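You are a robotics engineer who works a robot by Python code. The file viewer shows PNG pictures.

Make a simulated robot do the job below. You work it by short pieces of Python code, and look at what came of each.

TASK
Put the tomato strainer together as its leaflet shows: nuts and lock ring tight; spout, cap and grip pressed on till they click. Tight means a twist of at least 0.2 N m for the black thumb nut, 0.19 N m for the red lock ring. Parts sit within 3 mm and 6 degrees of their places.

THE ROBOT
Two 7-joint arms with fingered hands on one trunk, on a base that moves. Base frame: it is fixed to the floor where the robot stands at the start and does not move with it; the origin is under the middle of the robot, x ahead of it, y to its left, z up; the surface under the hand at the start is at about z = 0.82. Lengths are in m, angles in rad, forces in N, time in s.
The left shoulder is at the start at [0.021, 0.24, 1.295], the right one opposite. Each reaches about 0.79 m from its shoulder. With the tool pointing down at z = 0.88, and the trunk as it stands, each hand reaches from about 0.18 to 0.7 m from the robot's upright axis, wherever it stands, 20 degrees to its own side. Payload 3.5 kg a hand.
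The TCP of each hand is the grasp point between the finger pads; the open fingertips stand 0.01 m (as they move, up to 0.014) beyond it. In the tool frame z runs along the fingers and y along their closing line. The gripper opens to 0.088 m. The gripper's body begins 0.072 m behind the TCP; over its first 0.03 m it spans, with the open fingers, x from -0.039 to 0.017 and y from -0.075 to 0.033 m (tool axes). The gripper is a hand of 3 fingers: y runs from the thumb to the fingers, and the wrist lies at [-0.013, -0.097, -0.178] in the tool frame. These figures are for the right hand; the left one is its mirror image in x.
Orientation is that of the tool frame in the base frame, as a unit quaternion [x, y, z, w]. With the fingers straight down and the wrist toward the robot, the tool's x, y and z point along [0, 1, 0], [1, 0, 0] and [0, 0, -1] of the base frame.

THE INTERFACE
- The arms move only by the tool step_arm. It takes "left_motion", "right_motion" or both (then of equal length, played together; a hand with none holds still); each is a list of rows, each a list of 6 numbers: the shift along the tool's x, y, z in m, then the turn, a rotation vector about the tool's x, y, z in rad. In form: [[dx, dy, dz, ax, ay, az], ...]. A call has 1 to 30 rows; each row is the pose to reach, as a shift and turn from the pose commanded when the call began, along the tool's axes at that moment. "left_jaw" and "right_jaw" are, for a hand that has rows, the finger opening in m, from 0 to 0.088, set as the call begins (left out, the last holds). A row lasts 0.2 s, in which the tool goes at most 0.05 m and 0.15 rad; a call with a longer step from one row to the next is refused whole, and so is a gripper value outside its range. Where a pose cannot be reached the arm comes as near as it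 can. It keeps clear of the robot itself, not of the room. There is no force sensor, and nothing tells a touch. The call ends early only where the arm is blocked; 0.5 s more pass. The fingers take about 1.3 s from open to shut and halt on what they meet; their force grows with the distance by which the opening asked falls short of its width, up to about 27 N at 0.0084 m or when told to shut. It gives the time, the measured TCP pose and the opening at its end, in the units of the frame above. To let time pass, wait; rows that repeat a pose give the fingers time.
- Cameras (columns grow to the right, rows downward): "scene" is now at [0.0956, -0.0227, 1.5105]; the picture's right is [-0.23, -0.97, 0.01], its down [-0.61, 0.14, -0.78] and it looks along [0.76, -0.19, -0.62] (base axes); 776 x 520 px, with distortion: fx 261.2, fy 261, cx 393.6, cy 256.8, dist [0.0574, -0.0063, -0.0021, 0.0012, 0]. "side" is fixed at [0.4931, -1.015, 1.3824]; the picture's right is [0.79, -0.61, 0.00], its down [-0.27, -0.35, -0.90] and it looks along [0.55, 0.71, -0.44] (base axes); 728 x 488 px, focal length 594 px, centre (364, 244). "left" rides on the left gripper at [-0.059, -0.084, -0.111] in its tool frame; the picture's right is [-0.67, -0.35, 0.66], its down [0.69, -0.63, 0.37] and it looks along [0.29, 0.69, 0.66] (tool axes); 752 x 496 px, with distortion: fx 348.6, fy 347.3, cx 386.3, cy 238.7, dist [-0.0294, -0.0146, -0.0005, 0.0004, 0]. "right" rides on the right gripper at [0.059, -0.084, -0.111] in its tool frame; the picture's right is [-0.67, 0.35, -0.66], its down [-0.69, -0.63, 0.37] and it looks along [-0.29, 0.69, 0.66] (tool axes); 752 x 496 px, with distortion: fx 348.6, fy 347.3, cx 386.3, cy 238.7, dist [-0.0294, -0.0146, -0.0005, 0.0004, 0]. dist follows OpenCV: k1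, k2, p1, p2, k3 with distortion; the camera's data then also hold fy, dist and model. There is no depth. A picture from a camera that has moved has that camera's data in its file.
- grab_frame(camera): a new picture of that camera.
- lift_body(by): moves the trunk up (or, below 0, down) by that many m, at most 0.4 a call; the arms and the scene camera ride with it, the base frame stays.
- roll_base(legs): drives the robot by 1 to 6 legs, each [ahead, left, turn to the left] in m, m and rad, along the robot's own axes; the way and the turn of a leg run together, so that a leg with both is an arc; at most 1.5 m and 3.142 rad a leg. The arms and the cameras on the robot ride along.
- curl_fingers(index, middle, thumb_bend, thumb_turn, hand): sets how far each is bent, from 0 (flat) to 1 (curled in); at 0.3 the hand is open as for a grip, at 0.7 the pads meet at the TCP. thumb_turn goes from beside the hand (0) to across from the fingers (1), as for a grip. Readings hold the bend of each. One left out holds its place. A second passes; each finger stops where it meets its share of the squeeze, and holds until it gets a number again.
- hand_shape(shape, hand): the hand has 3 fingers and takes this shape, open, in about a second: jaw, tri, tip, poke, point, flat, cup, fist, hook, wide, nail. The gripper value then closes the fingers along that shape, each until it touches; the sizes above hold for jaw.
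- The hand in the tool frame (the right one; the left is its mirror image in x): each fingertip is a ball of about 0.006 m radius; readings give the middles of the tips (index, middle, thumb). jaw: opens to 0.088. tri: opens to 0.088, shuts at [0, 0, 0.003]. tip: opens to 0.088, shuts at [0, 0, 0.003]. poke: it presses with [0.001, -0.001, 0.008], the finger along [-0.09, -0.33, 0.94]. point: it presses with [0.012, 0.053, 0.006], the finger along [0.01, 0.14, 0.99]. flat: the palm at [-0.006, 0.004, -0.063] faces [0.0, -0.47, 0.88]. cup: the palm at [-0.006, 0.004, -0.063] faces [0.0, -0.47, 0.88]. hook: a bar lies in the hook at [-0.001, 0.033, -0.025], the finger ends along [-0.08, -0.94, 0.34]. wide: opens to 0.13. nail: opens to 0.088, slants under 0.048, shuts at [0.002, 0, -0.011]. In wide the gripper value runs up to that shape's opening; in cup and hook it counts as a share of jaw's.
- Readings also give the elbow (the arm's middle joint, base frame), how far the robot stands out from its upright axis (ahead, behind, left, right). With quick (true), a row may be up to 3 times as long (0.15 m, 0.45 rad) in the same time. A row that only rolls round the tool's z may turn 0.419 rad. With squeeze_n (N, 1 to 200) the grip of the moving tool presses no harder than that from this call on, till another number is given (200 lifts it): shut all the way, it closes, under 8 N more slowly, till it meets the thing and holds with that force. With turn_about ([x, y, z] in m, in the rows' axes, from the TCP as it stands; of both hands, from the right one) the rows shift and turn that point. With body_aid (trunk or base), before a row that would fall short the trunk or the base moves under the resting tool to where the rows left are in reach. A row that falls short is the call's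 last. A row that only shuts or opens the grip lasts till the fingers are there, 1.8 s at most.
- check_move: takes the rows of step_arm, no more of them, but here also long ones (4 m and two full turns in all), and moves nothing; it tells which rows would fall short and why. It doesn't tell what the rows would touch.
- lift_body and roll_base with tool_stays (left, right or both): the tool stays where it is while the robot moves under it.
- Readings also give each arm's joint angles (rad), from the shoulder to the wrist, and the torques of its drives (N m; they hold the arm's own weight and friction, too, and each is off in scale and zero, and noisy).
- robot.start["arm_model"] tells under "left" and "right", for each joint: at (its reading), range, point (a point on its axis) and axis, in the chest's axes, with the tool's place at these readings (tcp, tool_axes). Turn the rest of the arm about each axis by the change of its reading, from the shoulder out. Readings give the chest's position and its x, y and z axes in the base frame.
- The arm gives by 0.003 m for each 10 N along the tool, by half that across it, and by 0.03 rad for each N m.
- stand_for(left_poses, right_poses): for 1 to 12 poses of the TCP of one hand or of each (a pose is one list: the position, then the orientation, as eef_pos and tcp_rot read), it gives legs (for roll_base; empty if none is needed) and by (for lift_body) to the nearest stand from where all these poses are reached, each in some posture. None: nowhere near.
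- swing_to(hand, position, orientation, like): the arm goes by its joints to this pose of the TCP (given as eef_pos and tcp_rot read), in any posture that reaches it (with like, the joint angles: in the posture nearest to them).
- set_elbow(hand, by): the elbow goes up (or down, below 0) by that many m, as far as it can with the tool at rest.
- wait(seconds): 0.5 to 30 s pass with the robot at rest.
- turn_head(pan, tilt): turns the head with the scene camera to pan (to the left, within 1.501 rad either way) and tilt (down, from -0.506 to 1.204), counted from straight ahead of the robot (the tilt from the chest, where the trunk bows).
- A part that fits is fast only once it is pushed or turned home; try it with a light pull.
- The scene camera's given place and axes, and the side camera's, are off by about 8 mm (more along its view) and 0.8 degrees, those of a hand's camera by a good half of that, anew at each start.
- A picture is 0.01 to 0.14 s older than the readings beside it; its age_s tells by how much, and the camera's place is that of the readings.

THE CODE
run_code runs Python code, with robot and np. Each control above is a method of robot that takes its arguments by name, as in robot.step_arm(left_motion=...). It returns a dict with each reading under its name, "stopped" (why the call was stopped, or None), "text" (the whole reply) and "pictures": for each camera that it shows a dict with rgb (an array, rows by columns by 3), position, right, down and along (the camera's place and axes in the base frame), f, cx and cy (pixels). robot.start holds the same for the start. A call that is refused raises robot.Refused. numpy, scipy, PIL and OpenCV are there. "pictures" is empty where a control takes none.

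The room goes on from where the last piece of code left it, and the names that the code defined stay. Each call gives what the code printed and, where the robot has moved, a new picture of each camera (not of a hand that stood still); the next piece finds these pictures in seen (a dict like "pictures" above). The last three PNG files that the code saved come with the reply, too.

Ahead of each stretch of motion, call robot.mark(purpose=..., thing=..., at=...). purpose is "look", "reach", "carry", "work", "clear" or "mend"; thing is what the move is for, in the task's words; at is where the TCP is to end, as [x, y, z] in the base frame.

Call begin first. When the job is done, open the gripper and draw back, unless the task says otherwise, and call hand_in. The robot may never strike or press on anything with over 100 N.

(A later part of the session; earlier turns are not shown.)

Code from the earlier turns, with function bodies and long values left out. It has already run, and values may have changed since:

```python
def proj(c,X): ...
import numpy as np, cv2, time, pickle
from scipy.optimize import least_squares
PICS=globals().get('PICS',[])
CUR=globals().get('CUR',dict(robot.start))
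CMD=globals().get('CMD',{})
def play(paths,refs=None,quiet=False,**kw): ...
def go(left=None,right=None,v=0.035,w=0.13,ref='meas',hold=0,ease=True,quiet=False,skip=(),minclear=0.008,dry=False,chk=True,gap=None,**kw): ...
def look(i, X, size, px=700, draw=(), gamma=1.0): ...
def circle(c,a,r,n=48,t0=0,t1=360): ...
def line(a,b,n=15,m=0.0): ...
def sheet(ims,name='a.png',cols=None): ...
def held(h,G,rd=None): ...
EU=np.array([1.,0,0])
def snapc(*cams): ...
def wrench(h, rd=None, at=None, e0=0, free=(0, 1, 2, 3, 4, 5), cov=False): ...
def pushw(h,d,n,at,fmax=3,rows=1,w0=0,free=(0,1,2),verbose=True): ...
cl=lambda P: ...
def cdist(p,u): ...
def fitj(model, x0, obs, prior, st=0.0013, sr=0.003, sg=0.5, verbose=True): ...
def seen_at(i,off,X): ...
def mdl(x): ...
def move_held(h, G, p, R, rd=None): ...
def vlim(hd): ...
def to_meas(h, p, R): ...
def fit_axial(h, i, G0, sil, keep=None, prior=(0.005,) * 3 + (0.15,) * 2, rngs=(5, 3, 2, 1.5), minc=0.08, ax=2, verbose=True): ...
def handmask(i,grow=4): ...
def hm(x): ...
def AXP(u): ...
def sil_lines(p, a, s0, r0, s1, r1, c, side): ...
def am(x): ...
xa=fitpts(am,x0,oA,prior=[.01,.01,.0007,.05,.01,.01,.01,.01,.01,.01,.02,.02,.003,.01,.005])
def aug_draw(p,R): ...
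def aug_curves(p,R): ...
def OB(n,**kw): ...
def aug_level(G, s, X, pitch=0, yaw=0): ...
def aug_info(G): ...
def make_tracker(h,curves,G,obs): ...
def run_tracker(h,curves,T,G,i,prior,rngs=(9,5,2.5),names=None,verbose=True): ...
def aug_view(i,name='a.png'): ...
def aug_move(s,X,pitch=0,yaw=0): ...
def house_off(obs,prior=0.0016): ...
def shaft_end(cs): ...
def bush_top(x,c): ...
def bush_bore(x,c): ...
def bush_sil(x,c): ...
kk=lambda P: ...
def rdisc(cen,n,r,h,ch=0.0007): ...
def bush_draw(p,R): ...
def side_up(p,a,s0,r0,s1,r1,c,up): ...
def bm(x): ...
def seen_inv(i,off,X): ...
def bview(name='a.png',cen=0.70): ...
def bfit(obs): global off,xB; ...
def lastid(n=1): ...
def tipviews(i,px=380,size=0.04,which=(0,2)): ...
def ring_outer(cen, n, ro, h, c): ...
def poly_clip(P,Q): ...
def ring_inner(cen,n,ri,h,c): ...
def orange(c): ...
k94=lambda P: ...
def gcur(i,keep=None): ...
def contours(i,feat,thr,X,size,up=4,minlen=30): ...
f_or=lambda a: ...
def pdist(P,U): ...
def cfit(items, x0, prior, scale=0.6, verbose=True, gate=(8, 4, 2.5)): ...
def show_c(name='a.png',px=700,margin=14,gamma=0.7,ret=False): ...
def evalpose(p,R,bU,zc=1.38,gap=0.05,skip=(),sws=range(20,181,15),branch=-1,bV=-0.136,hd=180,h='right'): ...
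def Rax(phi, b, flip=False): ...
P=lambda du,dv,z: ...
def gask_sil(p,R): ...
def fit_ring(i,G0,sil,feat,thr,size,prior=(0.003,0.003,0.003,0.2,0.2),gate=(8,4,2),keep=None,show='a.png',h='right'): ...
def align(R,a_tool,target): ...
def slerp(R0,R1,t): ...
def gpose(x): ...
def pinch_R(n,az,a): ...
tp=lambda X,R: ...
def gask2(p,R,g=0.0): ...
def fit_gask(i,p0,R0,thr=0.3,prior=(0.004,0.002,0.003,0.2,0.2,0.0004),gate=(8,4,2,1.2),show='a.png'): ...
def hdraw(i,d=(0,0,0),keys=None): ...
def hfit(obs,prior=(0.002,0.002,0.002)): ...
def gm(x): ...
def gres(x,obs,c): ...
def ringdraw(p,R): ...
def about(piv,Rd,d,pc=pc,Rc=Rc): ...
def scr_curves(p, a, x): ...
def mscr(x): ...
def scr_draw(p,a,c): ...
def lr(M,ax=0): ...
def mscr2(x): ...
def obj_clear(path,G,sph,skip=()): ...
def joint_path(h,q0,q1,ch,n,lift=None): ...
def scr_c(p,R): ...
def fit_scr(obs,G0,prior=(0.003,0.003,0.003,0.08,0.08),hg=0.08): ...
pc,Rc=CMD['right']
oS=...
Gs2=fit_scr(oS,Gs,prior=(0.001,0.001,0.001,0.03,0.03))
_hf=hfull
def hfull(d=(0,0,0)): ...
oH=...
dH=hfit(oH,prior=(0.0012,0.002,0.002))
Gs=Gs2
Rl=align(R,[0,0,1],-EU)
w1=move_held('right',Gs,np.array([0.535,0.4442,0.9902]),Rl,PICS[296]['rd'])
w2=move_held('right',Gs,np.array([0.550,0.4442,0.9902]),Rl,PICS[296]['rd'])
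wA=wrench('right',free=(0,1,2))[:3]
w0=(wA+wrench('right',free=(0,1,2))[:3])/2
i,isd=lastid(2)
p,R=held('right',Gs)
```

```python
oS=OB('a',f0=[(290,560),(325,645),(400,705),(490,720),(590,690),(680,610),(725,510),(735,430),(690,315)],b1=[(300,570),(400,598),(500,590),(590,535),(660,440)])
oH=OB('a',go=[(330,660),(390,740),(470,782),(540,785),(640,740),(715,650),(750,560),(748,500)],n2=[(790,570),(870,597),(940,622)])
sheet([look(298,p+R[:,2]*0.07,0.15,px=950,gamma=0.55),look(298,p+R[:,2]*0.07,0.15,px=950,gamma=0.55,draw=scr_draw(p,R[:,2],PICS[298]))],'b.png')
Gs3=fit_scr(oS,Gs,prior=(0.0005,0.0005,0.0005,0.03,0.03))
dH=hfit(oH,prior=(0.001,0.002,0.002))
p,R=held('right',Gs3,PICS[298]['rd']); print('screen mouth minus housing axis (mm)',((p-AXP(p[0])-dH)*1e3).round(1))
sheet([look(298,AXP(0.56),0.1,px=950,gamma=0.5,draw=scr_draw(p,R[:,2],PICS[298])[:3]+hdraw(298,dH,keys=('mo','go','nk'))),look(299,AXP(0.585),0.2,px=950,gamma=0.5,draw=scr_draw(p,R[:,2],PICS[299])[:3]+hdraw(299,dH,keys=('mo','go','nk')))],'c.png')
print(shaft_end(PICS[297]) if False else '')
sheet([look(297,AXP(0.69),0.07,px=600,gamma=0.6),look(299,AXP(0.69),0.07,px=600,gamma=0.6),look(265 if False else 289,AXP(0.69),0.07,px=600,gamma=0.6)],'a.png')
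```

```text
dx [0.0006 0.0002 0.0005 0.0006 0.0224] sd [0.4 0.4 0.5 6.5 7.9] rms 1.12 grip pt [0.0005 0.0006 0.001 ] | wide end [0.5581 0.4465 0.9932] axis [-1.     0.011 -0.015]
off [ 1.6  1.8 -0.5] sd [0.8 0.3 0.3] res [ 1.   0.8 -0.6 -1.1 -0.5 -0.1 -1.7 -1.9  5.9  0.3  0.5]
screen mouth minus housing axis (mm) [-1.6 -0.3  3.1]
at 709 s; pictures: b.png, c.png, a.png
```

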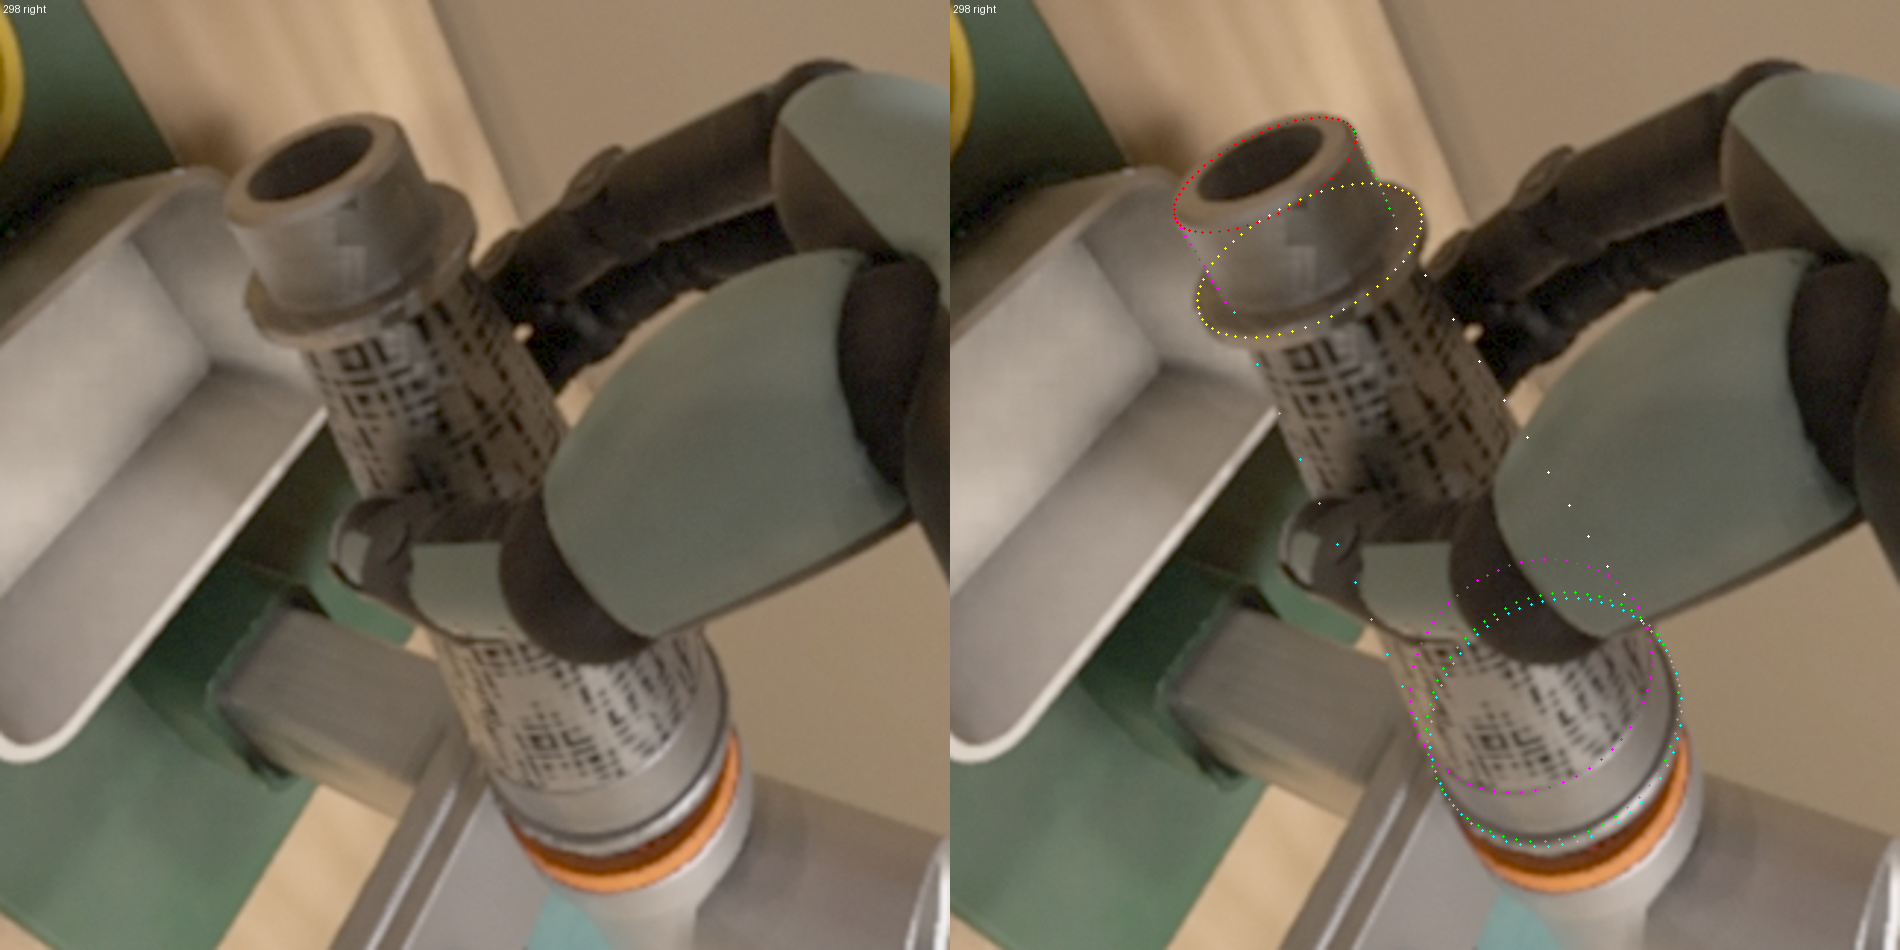

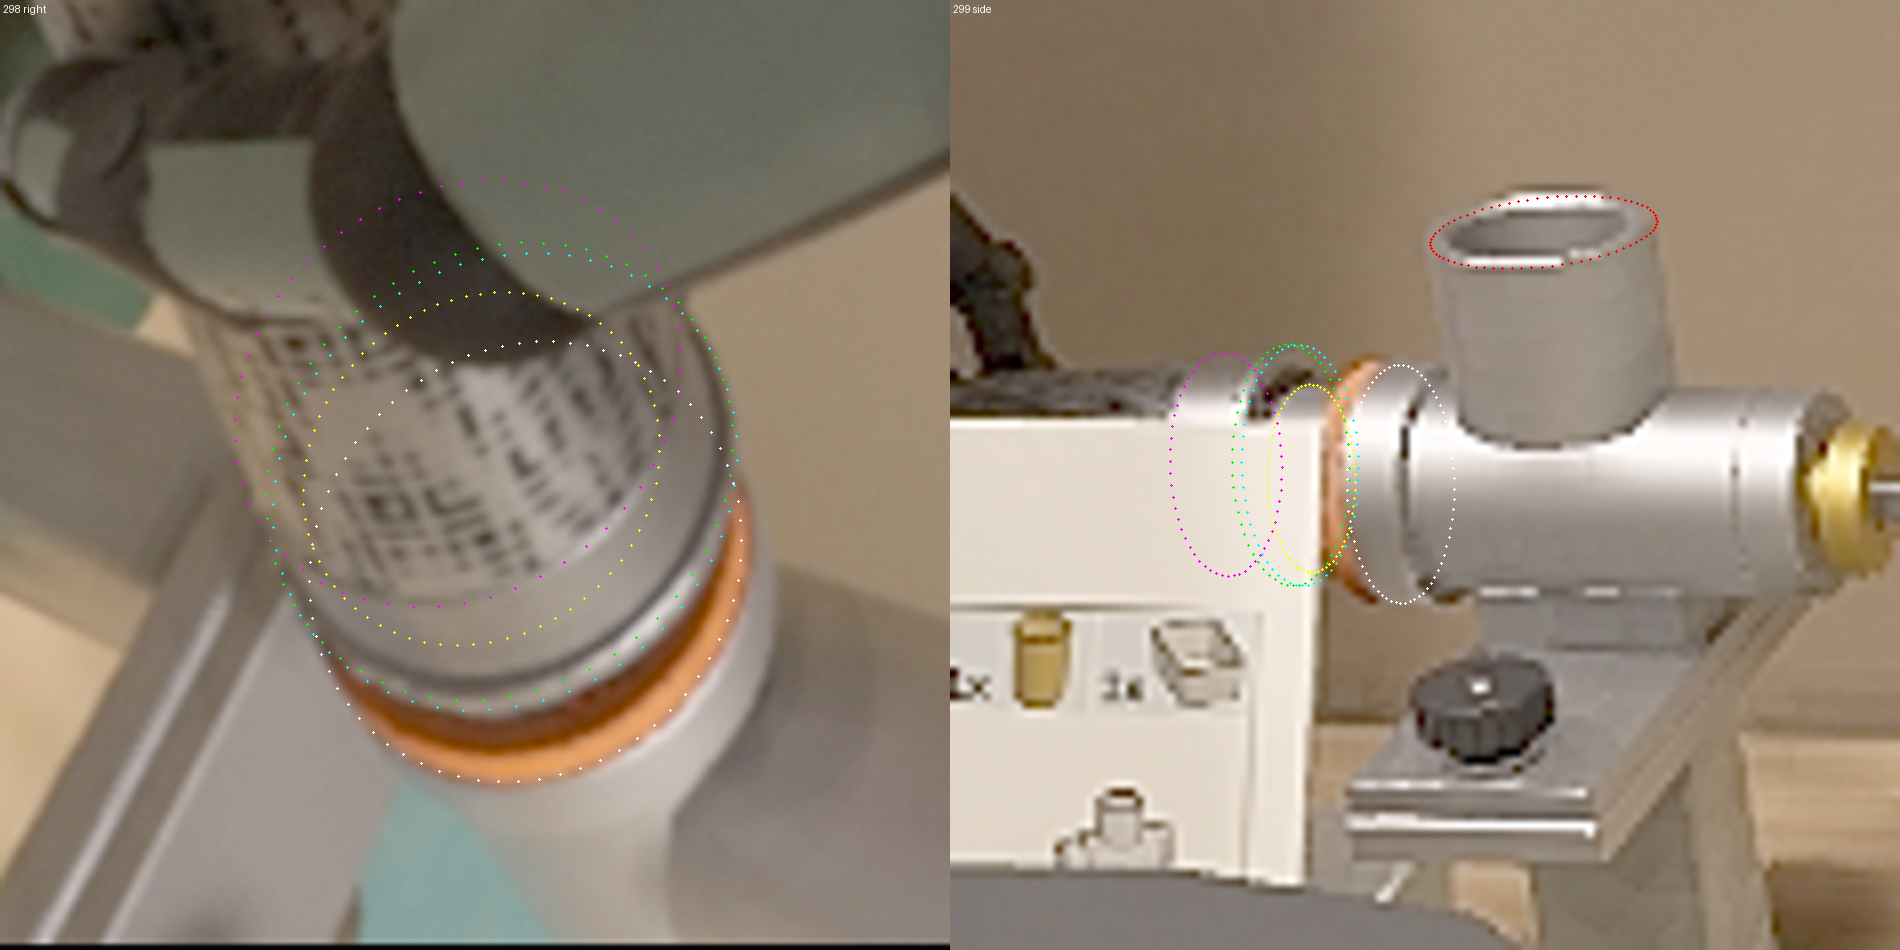

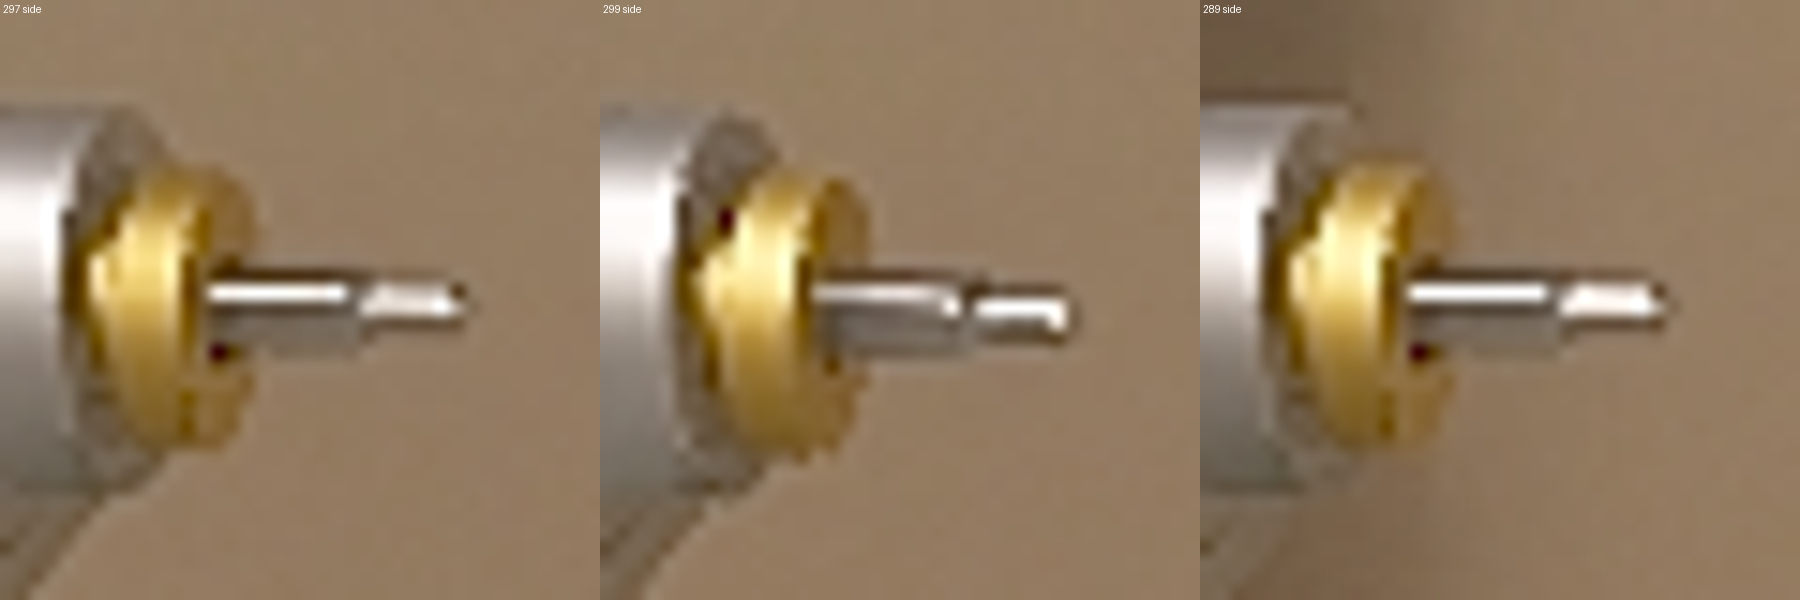

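```python
pc,Rc=CMD['right']
play({'right':[(pc+[-0.003,-0.0004,-0.0004],Rc),(pc+[-0.0035,-0.0011,-0.0013],Rc)]},quiet=True)
w0=wrench('right',free=(0,1,2))[:3]; print(w0.round(1)); w0[0]=0; w0[1]=-0.2
ok=pushw('right',[0.009,0,0],3,None,fmax=2.6,rows=1,w0=w0)
snapc('right','side'); i,isd=lastid(2)
p,R=held('right',Gs); print(p,R[:,2])
sheet([look(i,AXP(0.56),0.1,px=950,gamma=0.5),look(isd,AXP(0.565),0.1,px=950,gamma=0.5)],'a.png')
```

```text
[-0.3 -0.   2.5]
0 moved [ 2.  -0.2 -1.9] F [ 2.7  0.3 -1.7] gap 0.0259
pics [('right', 300), ('side', 301)]
[0.5574 0.4447 0.9902] [-1.     -0.0023  0.0018]
at 711 s; pictures: scene, side, a.png
```

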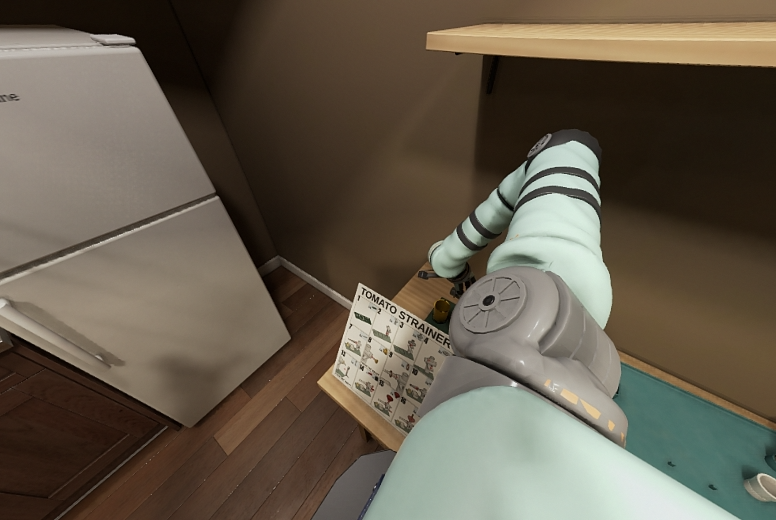

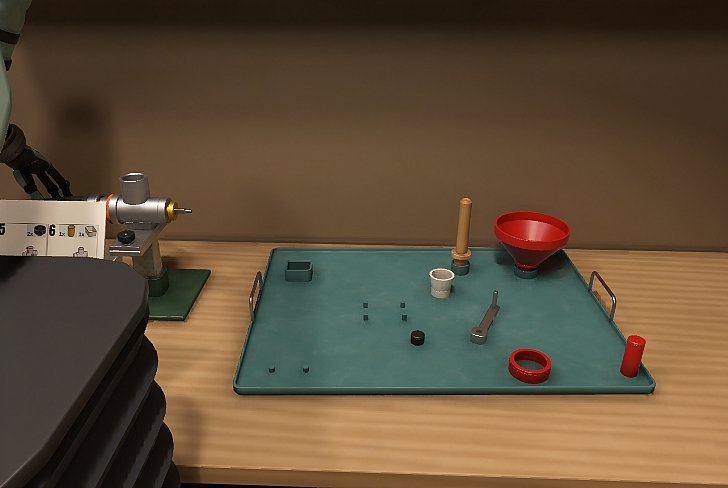

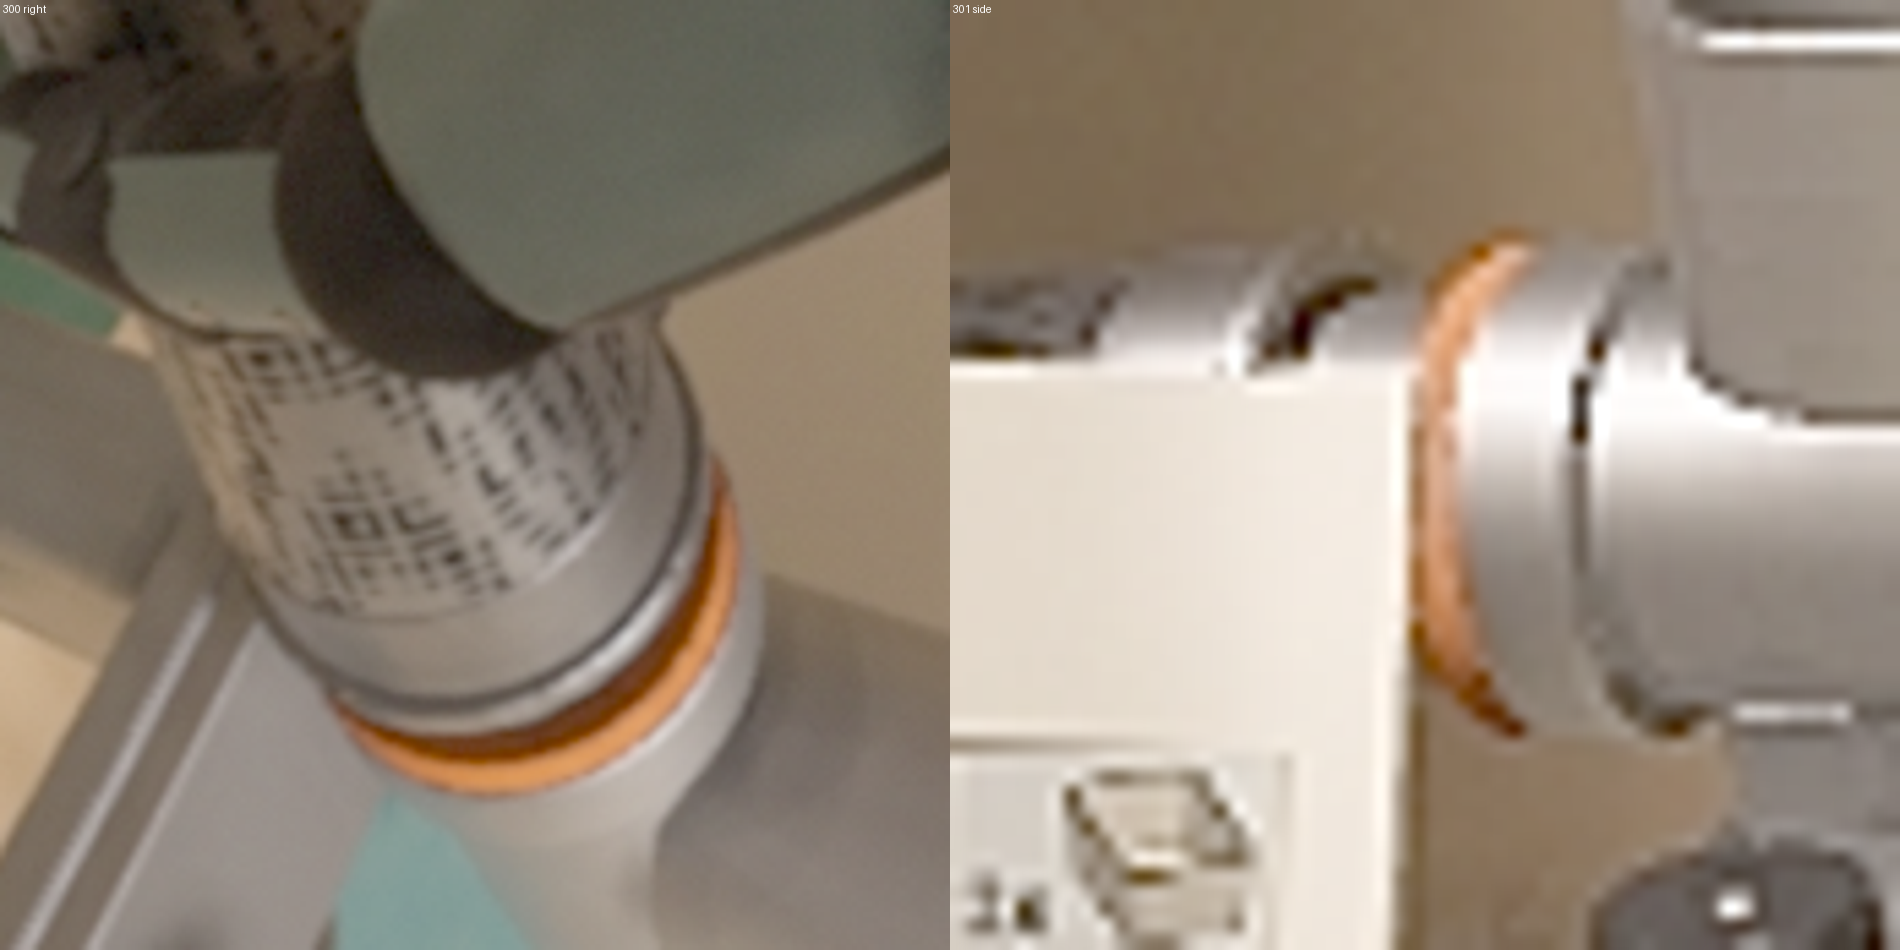

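```python
sheet([look(300,AXP(0.568),0.075,px=950,gamma=0.6),look(301,AXP(0.562)+[0,0,0.008],0.06,px=950,gamma=0.7)],'a.png')
p,R=held('right',Gs)
sheet([look(300,p+R[:,2]*0.115,0.06,px=900,gamma=0.35),look(298,p+R[:,2]*0.115,0.06,px=900,gamma=0.35)],'b.png')
print(xa if 'xa' in globals() else None)
```

```text
[0.8796 0.3876 0.843  0.0433 0.0088 0.0067 0.0128 0.0083 0.0159 0.0162 0.2078 0.2604 0.0009 0.0162 0.0085]
at 711 s; pictures: a.png, b.png
```

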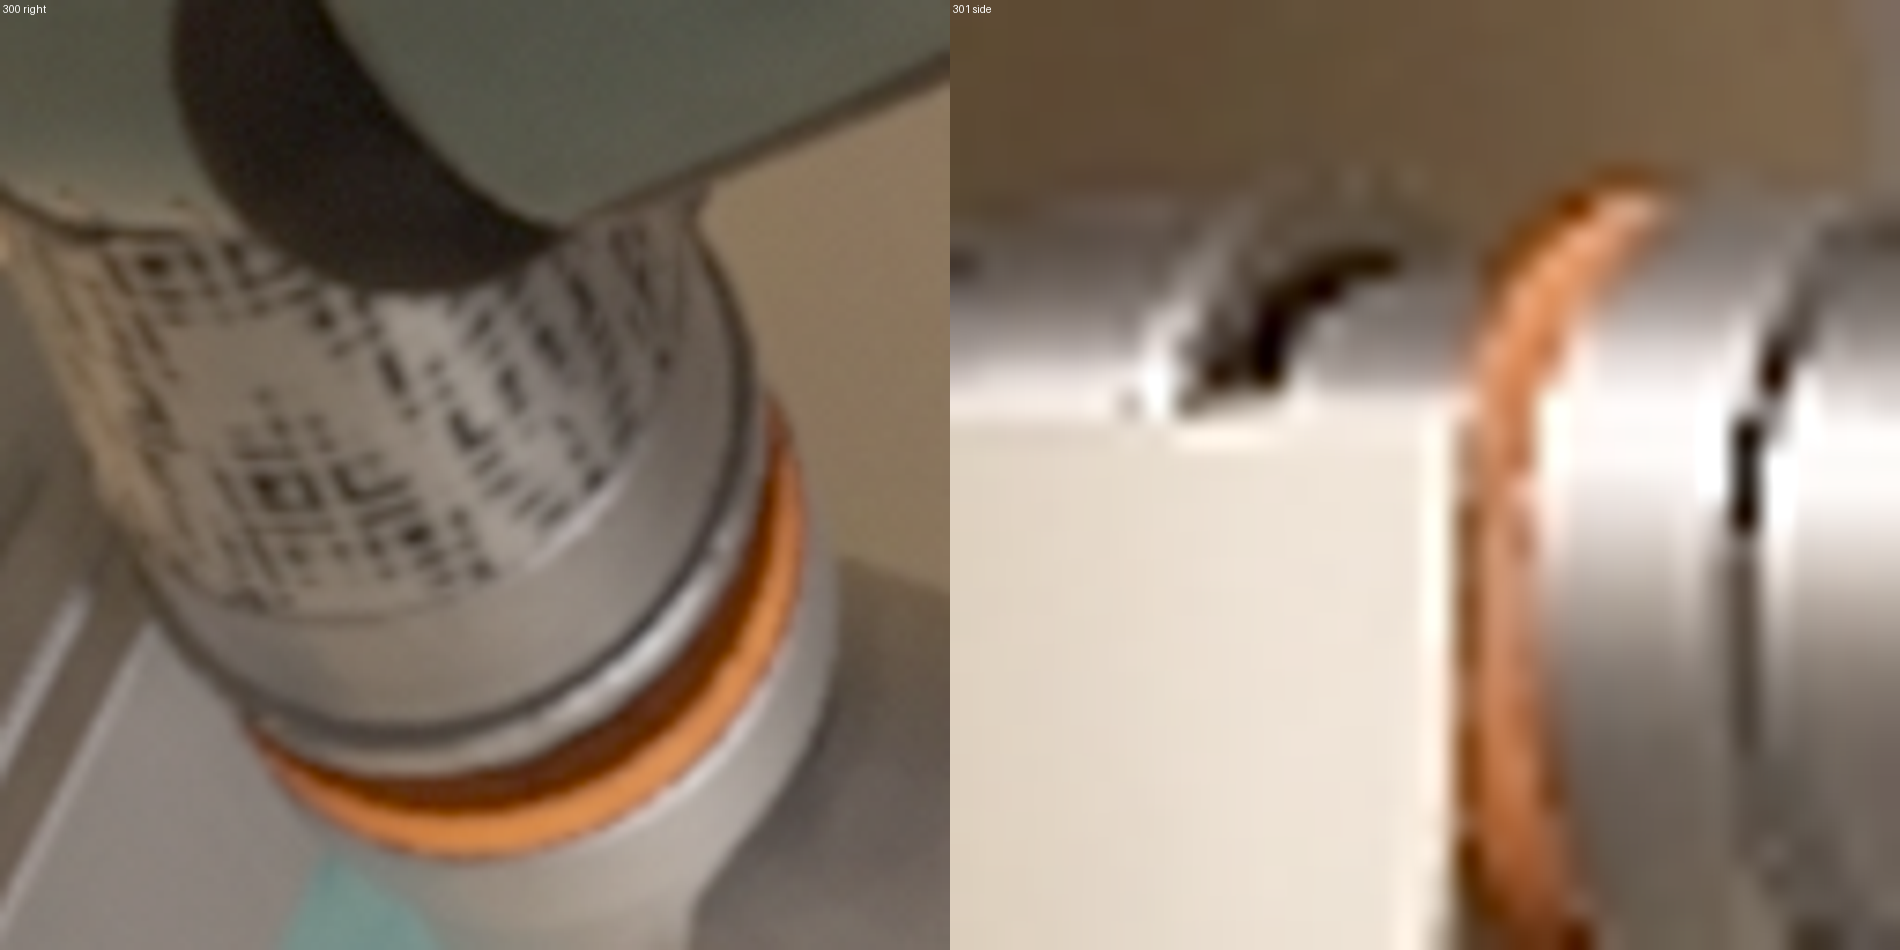

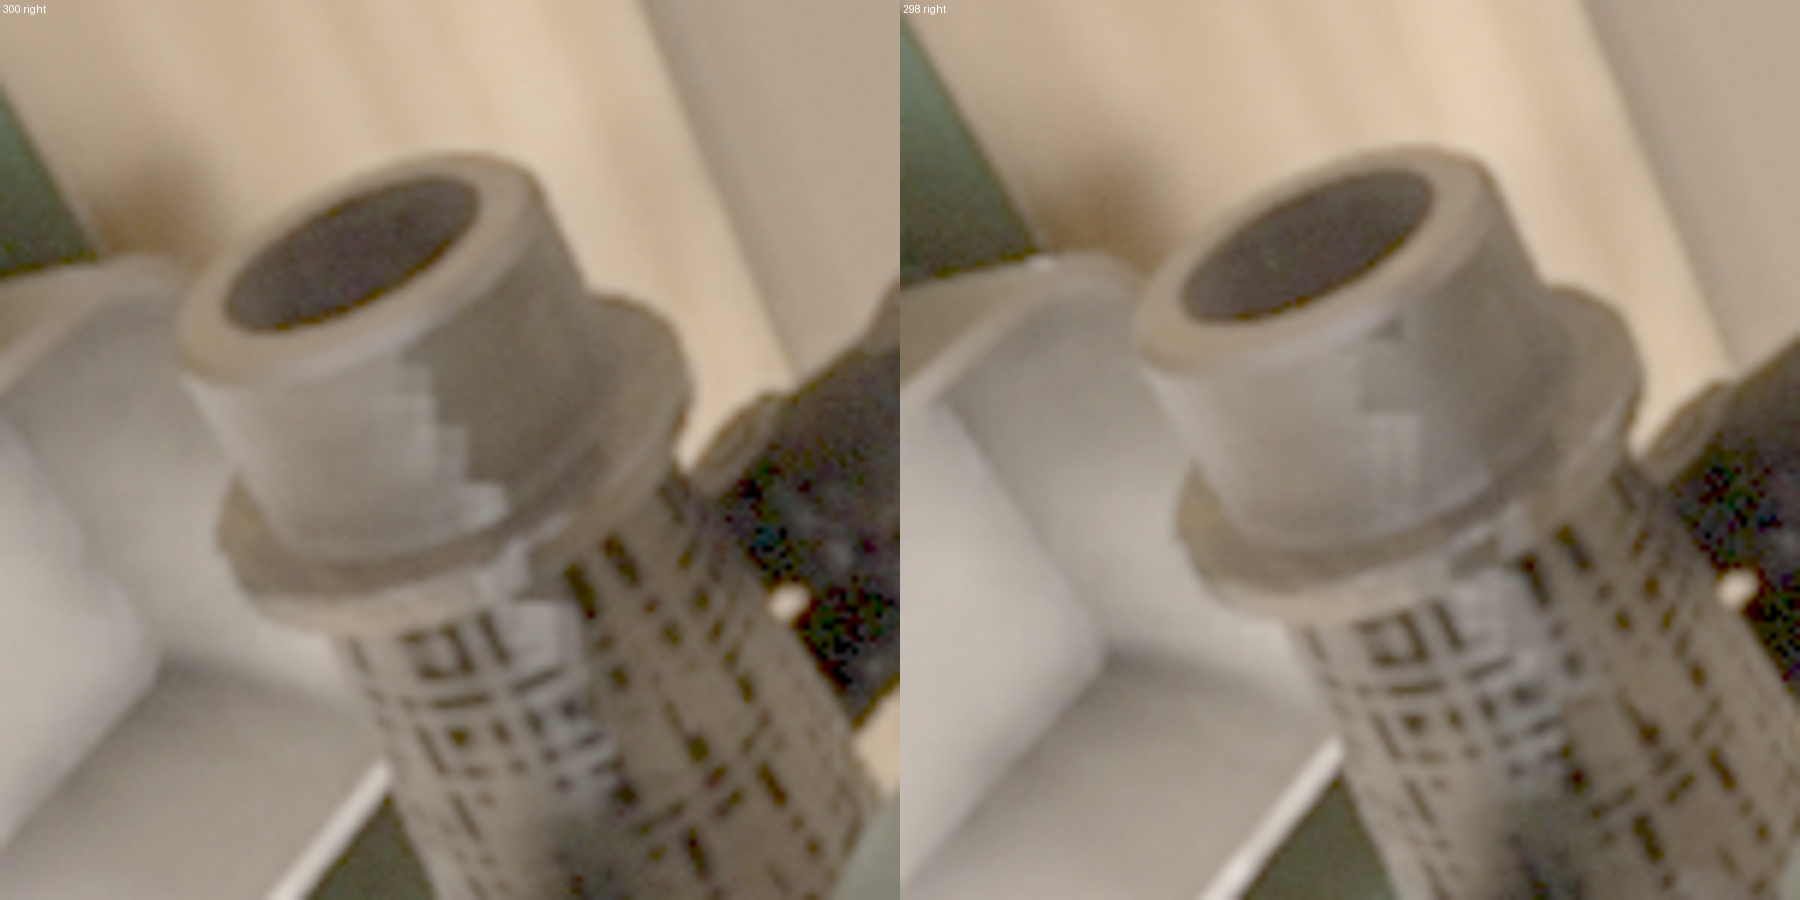

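```python
ob=OB('a',f0=[(245,715),(330,768),(430,780),(540,755),(650,680),(725,570),(762,460),(755,360),(1185,360),(1240,250),(1330,185)],
 sbore=[(1245,370),(1280,290),(1350,250)],spf=[(1290,380),(1320,320),(1385,278)],
 gr=[(320,815),(420,855),(520,850),(640,800),(740,705),(795,590),(803,490),(1535,480),(1560,350),(1620,260),(1680,195)],
 gfo=[(300,775),(400,808),(500,808),(620,762),(715,675),(770,560),(782,460),(1475,290),(1540,205),(1620,168)],
 cr=[(838,580),(830,680),(790,770),(1740,500),(1770,360),(1820,230)])
def mj(x):
    H=np.array([0,x[1],x[2]]); C=lambda u,r,d=0:cl(circle(AXP(u+x[0])+H+d,EU,r,72)); e=np.array([0,x[4],x[5]]); gz=np.array([0,0,x[6]])
    return dict(f0=C(0.558+x[3],0.0252,e),sbore=C(0.558+x[3],0.021,e),spf=C(0.559,0.0197),gr=C(0.5772,0.0251,gz),gfo=C(0.5732,0.0251,gz),cr=C(0.589,0.025))
xj,off=fitj(mj,np.zeros(7),ob,[0.002,0.002,0.002,0.004,0.004,0.004,0.0005],sg=0.5)
print('screen rel mouth (mm)',(xj[3:6]*1e3).round(1))
def drawj(i): return [np.array([seen_at(i,off,X) for X in v]) for v in mj(xj).values()]
sheet([look(300,AXP(0.568),0.075,px=950,gamma=0.6,draw=drawj(300)),look(301,AXP(0.562)+[0,0,0.008],0.06,px=950,gamma=0.7,draw=drawj(301))],'b.png')
```

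```text
fit [-0.0005  0.0006 -0.0005  0.0001 -0.0025  0.0014 -0.001 ] sd [1.39 1.19 1.17 0.43 0.24 0.25 0.2 ] rms 0.81 max 1.7
{300: [-0.4, 0.2, -0.4, -0.1, -0.7, -0.2], 301: [0.2, 0.0, 0.2, 1.1, -0.0, -0.7]}
screen rel mouth (mm) [ 0.1 -2.5  1.4]
at 711 s; pictures: b.png
```

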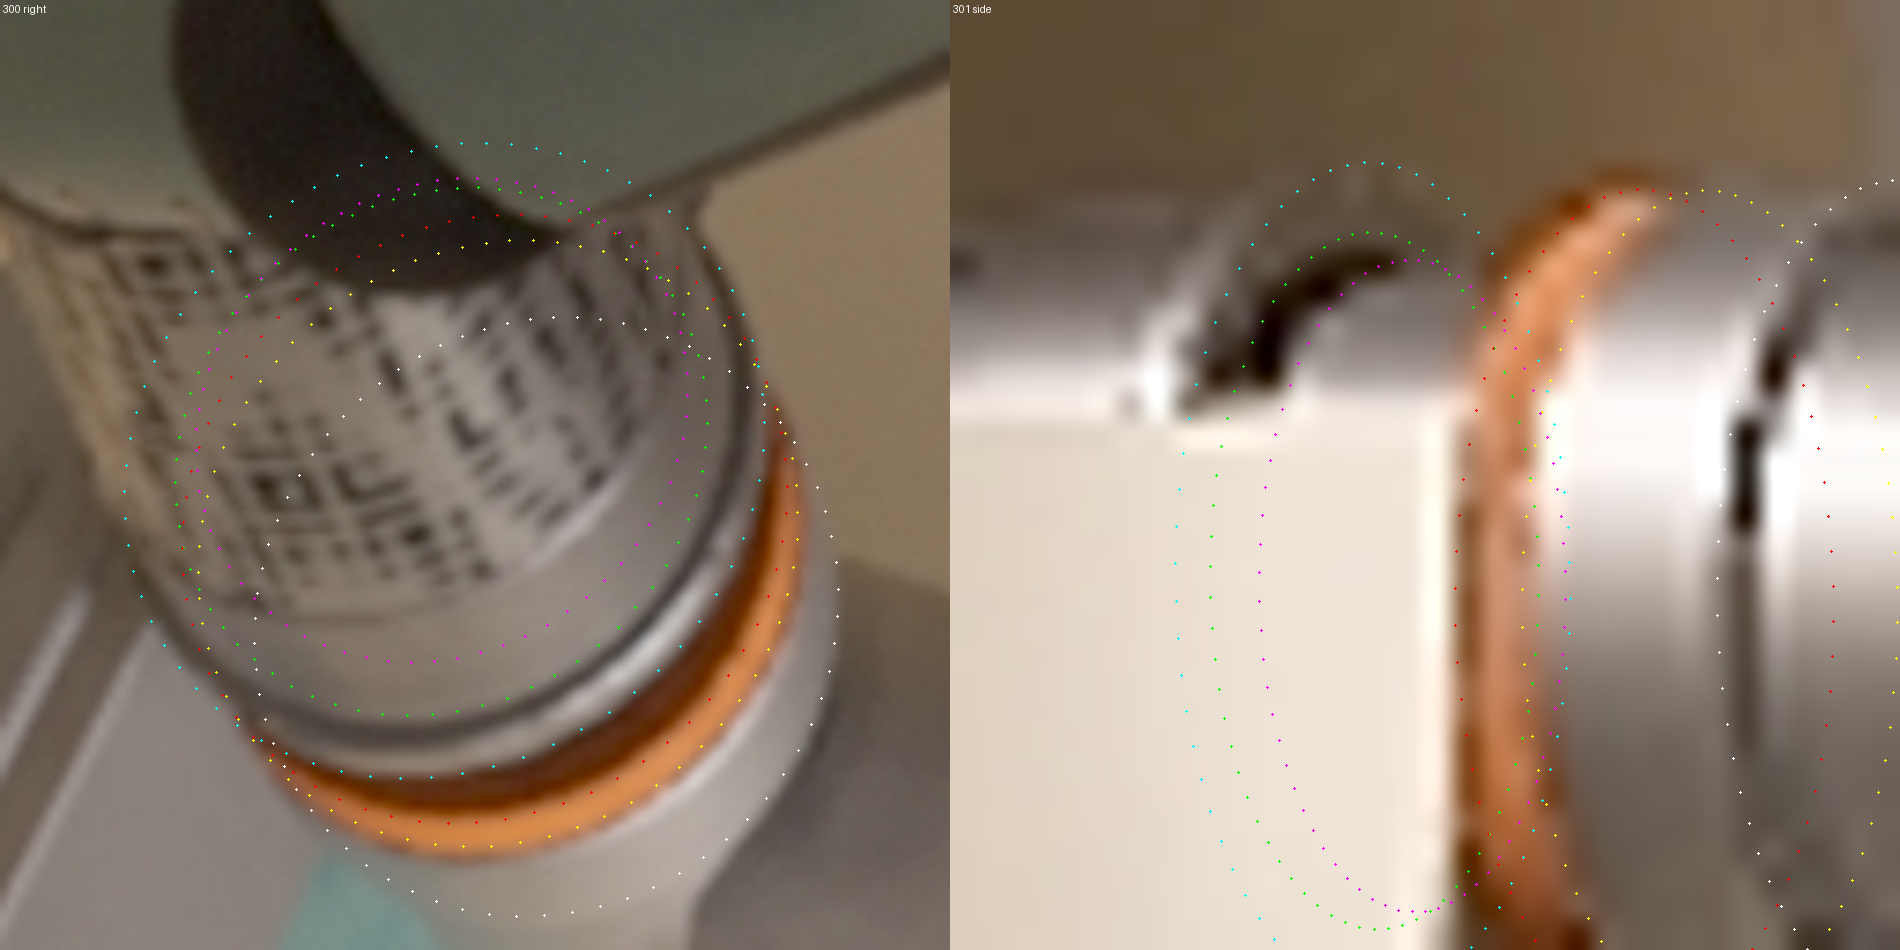

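```python
pc,Rc=CMD['right']
play({'right':[(pc+[-0.003,0.0005,-0.0002],Rc),(pc+[-0.0032,0.0021,-0.0009],Rc)]},quiet=True)
print(wrench('right',free=(0,1,2))[:3].round(1)); w0=np.array([0,-0.1,2.2])
ok=pushw('right',[0.009,0,0],3,None,fmax=2.6,rows=1,w0=w0)
snapc('right','side'); i,isd=lastid(2)
p,R=held('right',Gs); print(p,R[:,2])
sheet([look(i,AXP(0.568),0.075,px=950,gamma=0.6),look(isd,AXP(0.562)+[0,0,0.008],0.06,px=950,gamma=0.7)],'a.png')
```

```text
[1.2 0.  1.3]
0 moved [ 0.9  0.1 -1.4] F [ 3.3  0.4 -1.5] gap 0.0266
pics [('right', 302), ('side', 303)]
[0.559  0.4462 0.9902] [-1.    -0.003 -0.   ]
at 712 s; pictures: scene, side, a.png
```

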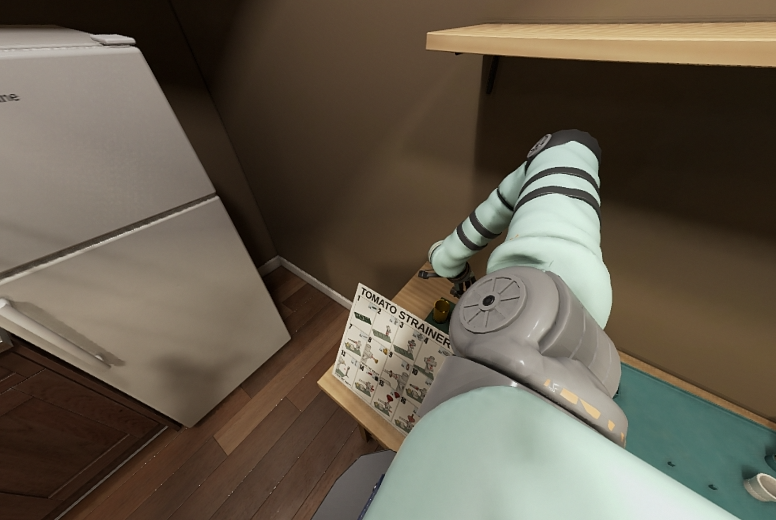

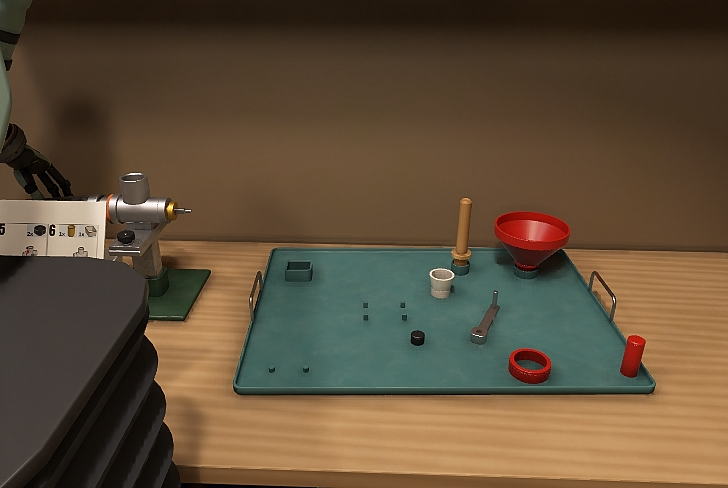

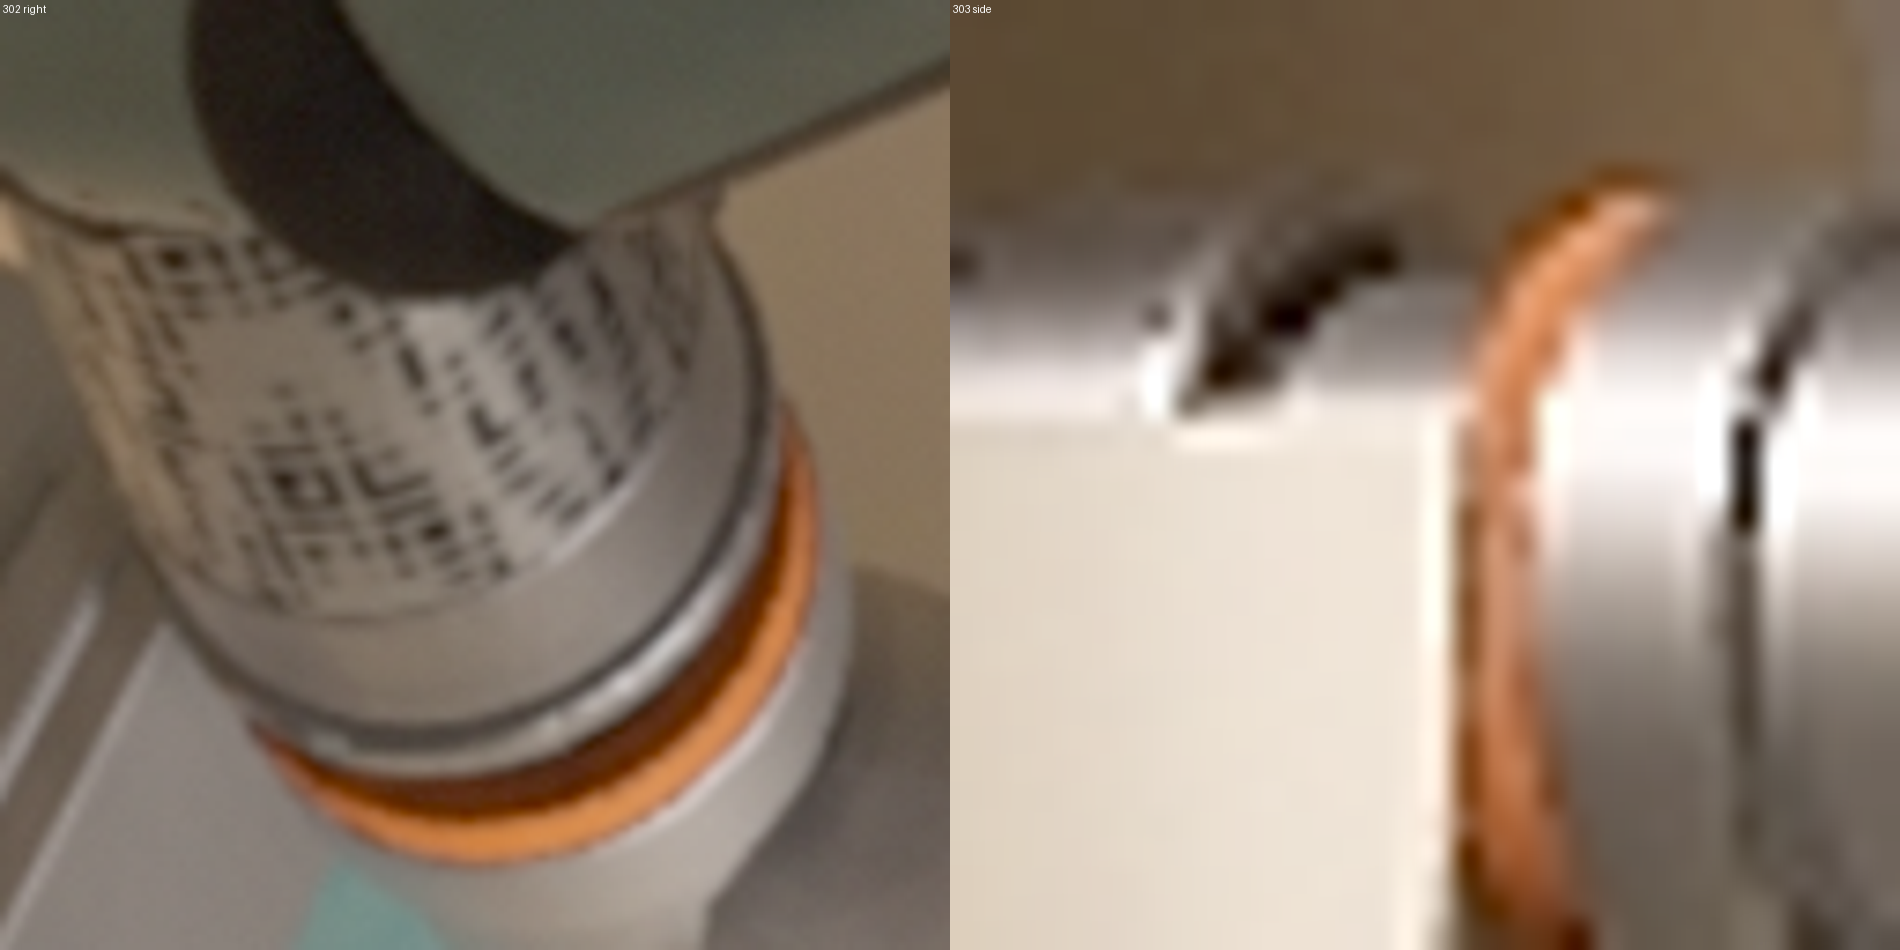

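```python
oA=OB('a',f0=[(250,720),(335,768),(435,780),(550,757),(660,685),(738,575),(778,465),(772,370),(725,225)],b1=[(195,580),(280,615),(380,620),(490,590),(600,510),(680,410)])
oG=OB('a',gr=[(325,815),(425,860),(530,858),(650,808),(752,712),(808,598),(818,500)],gfo=[(305,780),(405,812),(510,814),(630,768),(725,682),(785,565),(797,470)],cr=[(853,590),(846,690),(805,778)])
p,R=held('right',Gs)
sheet([look(302,p+R[:,2]*0.115,0.06,px=630,gamma=0.4),look(293,AXP(0.5),0.16,px=630,gamma=0.6,draw=[line(AXP(0.44),AXP(0.6),33),circle(AXP(0.447),EU,0.0078)]+hdraw(293,keys=('mo','go'))),look(288,AXP(0.5),0.16,px=630,gamma=0.6,draw=[line(AXP(0.44),AXP(0.6),33),circle(AXP(0.447),EU,0.0078)]+hdraw(288,keys=('mo','go')))],'b.png')
```

```text
at 712 s; pictures: b.png
```

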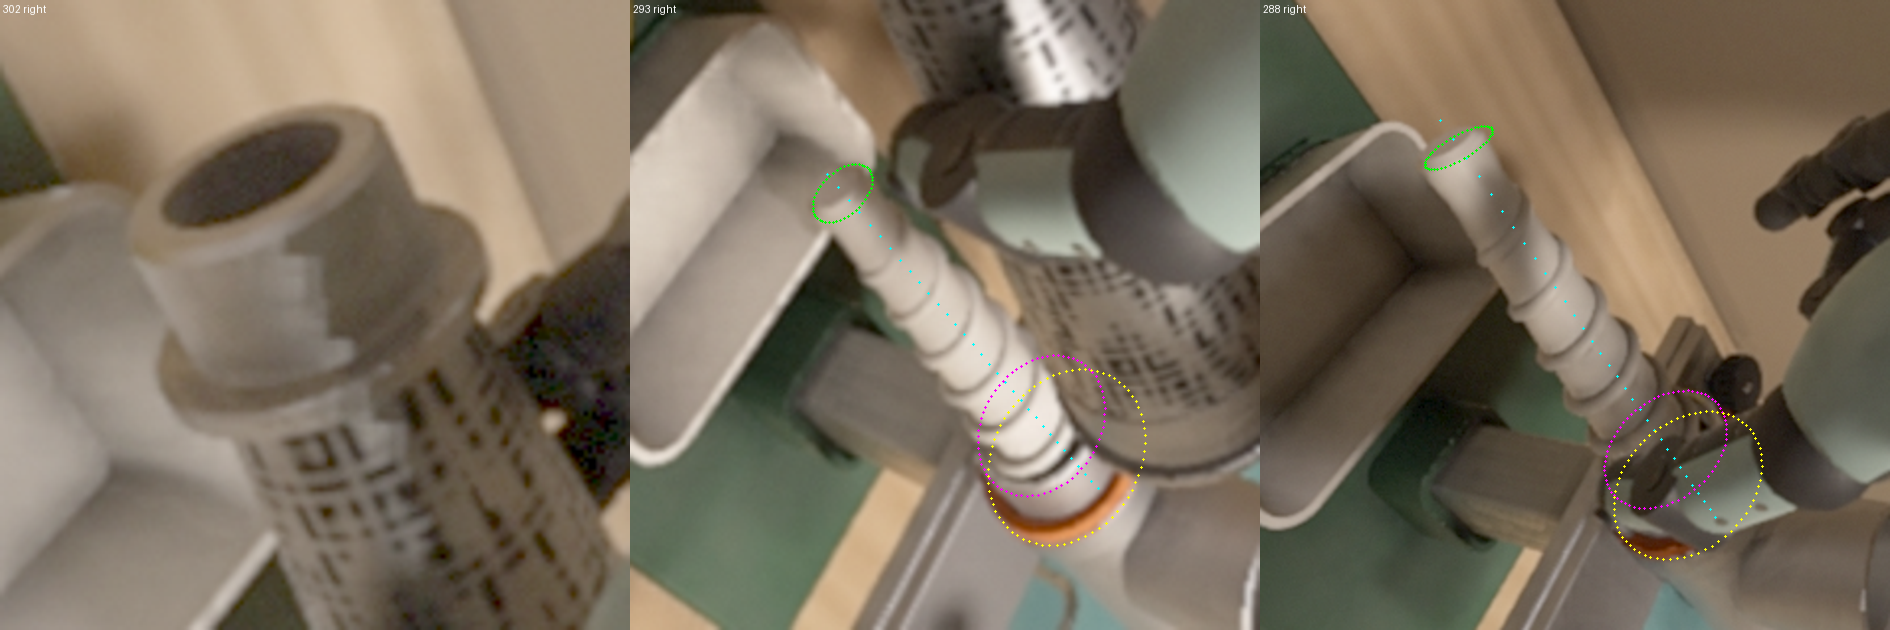

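```python
oB=OB('b',tp=[(130,235),(150,190),(220,135),(310,104),(370,112),(165,262),(250,248),(340,195)],bd=[(158,370),(175,405),(250,410),(350,372),(440,305),(485,250),(460,212)],cL=[(228,440),(275,545)],cR=[(480,325),(540,410),(610,510)])
Gs4=fit_scr(oA+oB,Gs,prior=(0.002,0.001,0.001,0.05,0.05))
c=PICS[302]
def hj(d): 
    C=lambda u,r,dz=0:cl(circle(AXP(u)+d+[0,0,dz],EU,r,72)); return dict(gr=C(0.5775,0.0251,-0.0007),gfo=C(0.5728,0.0251,-0.0007),cr=C(0.589,0.025))
for U0 in (-0.002,0,0.002):
    s=least_squares(lambda y:[cdist(proj(c,hj(np.r_[U0,y])[nm]),u) for nm,(i,u) in oG],np.zeros(2),x_scale=1e-3)
    p,R=held('right',Gs4,c['rd']); print('U off',U0,'V,z off',(s.x*1e3).round(1),'rms %.2f'%np.sqrt(np.mean(s.fun**2)),'screen rel',((p-AXP(0.558)-np.r_[U0,s.x])*1e3).round(1))
print(CUR['right_fingertips'])
```

```text
dx [ 0.0007 -0.0001 -0.0007  0.0079  0.0245] sd [0.2 0.3 0.3 2.  3.8] rms 1.15 grip pt [ 0.0005  0.0004 -0.0001] | wide end [0.5581 0.4444 0.9916] axis [-1.     0.019 -0.013]
U off -0.002 V,z off [0.5 0.2] rms 0.95 screen rel [ 2.1 -1.2  0.9]
U off 0 V,z off [ 1.1 -0.5] rms 1.02 screen rel [ 0.1 -1.8  1.6]
U off 0.002 V,z off [ 1.7 -1.2] rms 1.08 screen rel [-1.9 -2.3  2.3]
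[[0.0053, 0.0186, 0.0025], [-0.0094, 0.0201, 0.0023], [0.002, -0.0195, 0.002]]
at 712 s; pictures: none, as the robot has not moved
```

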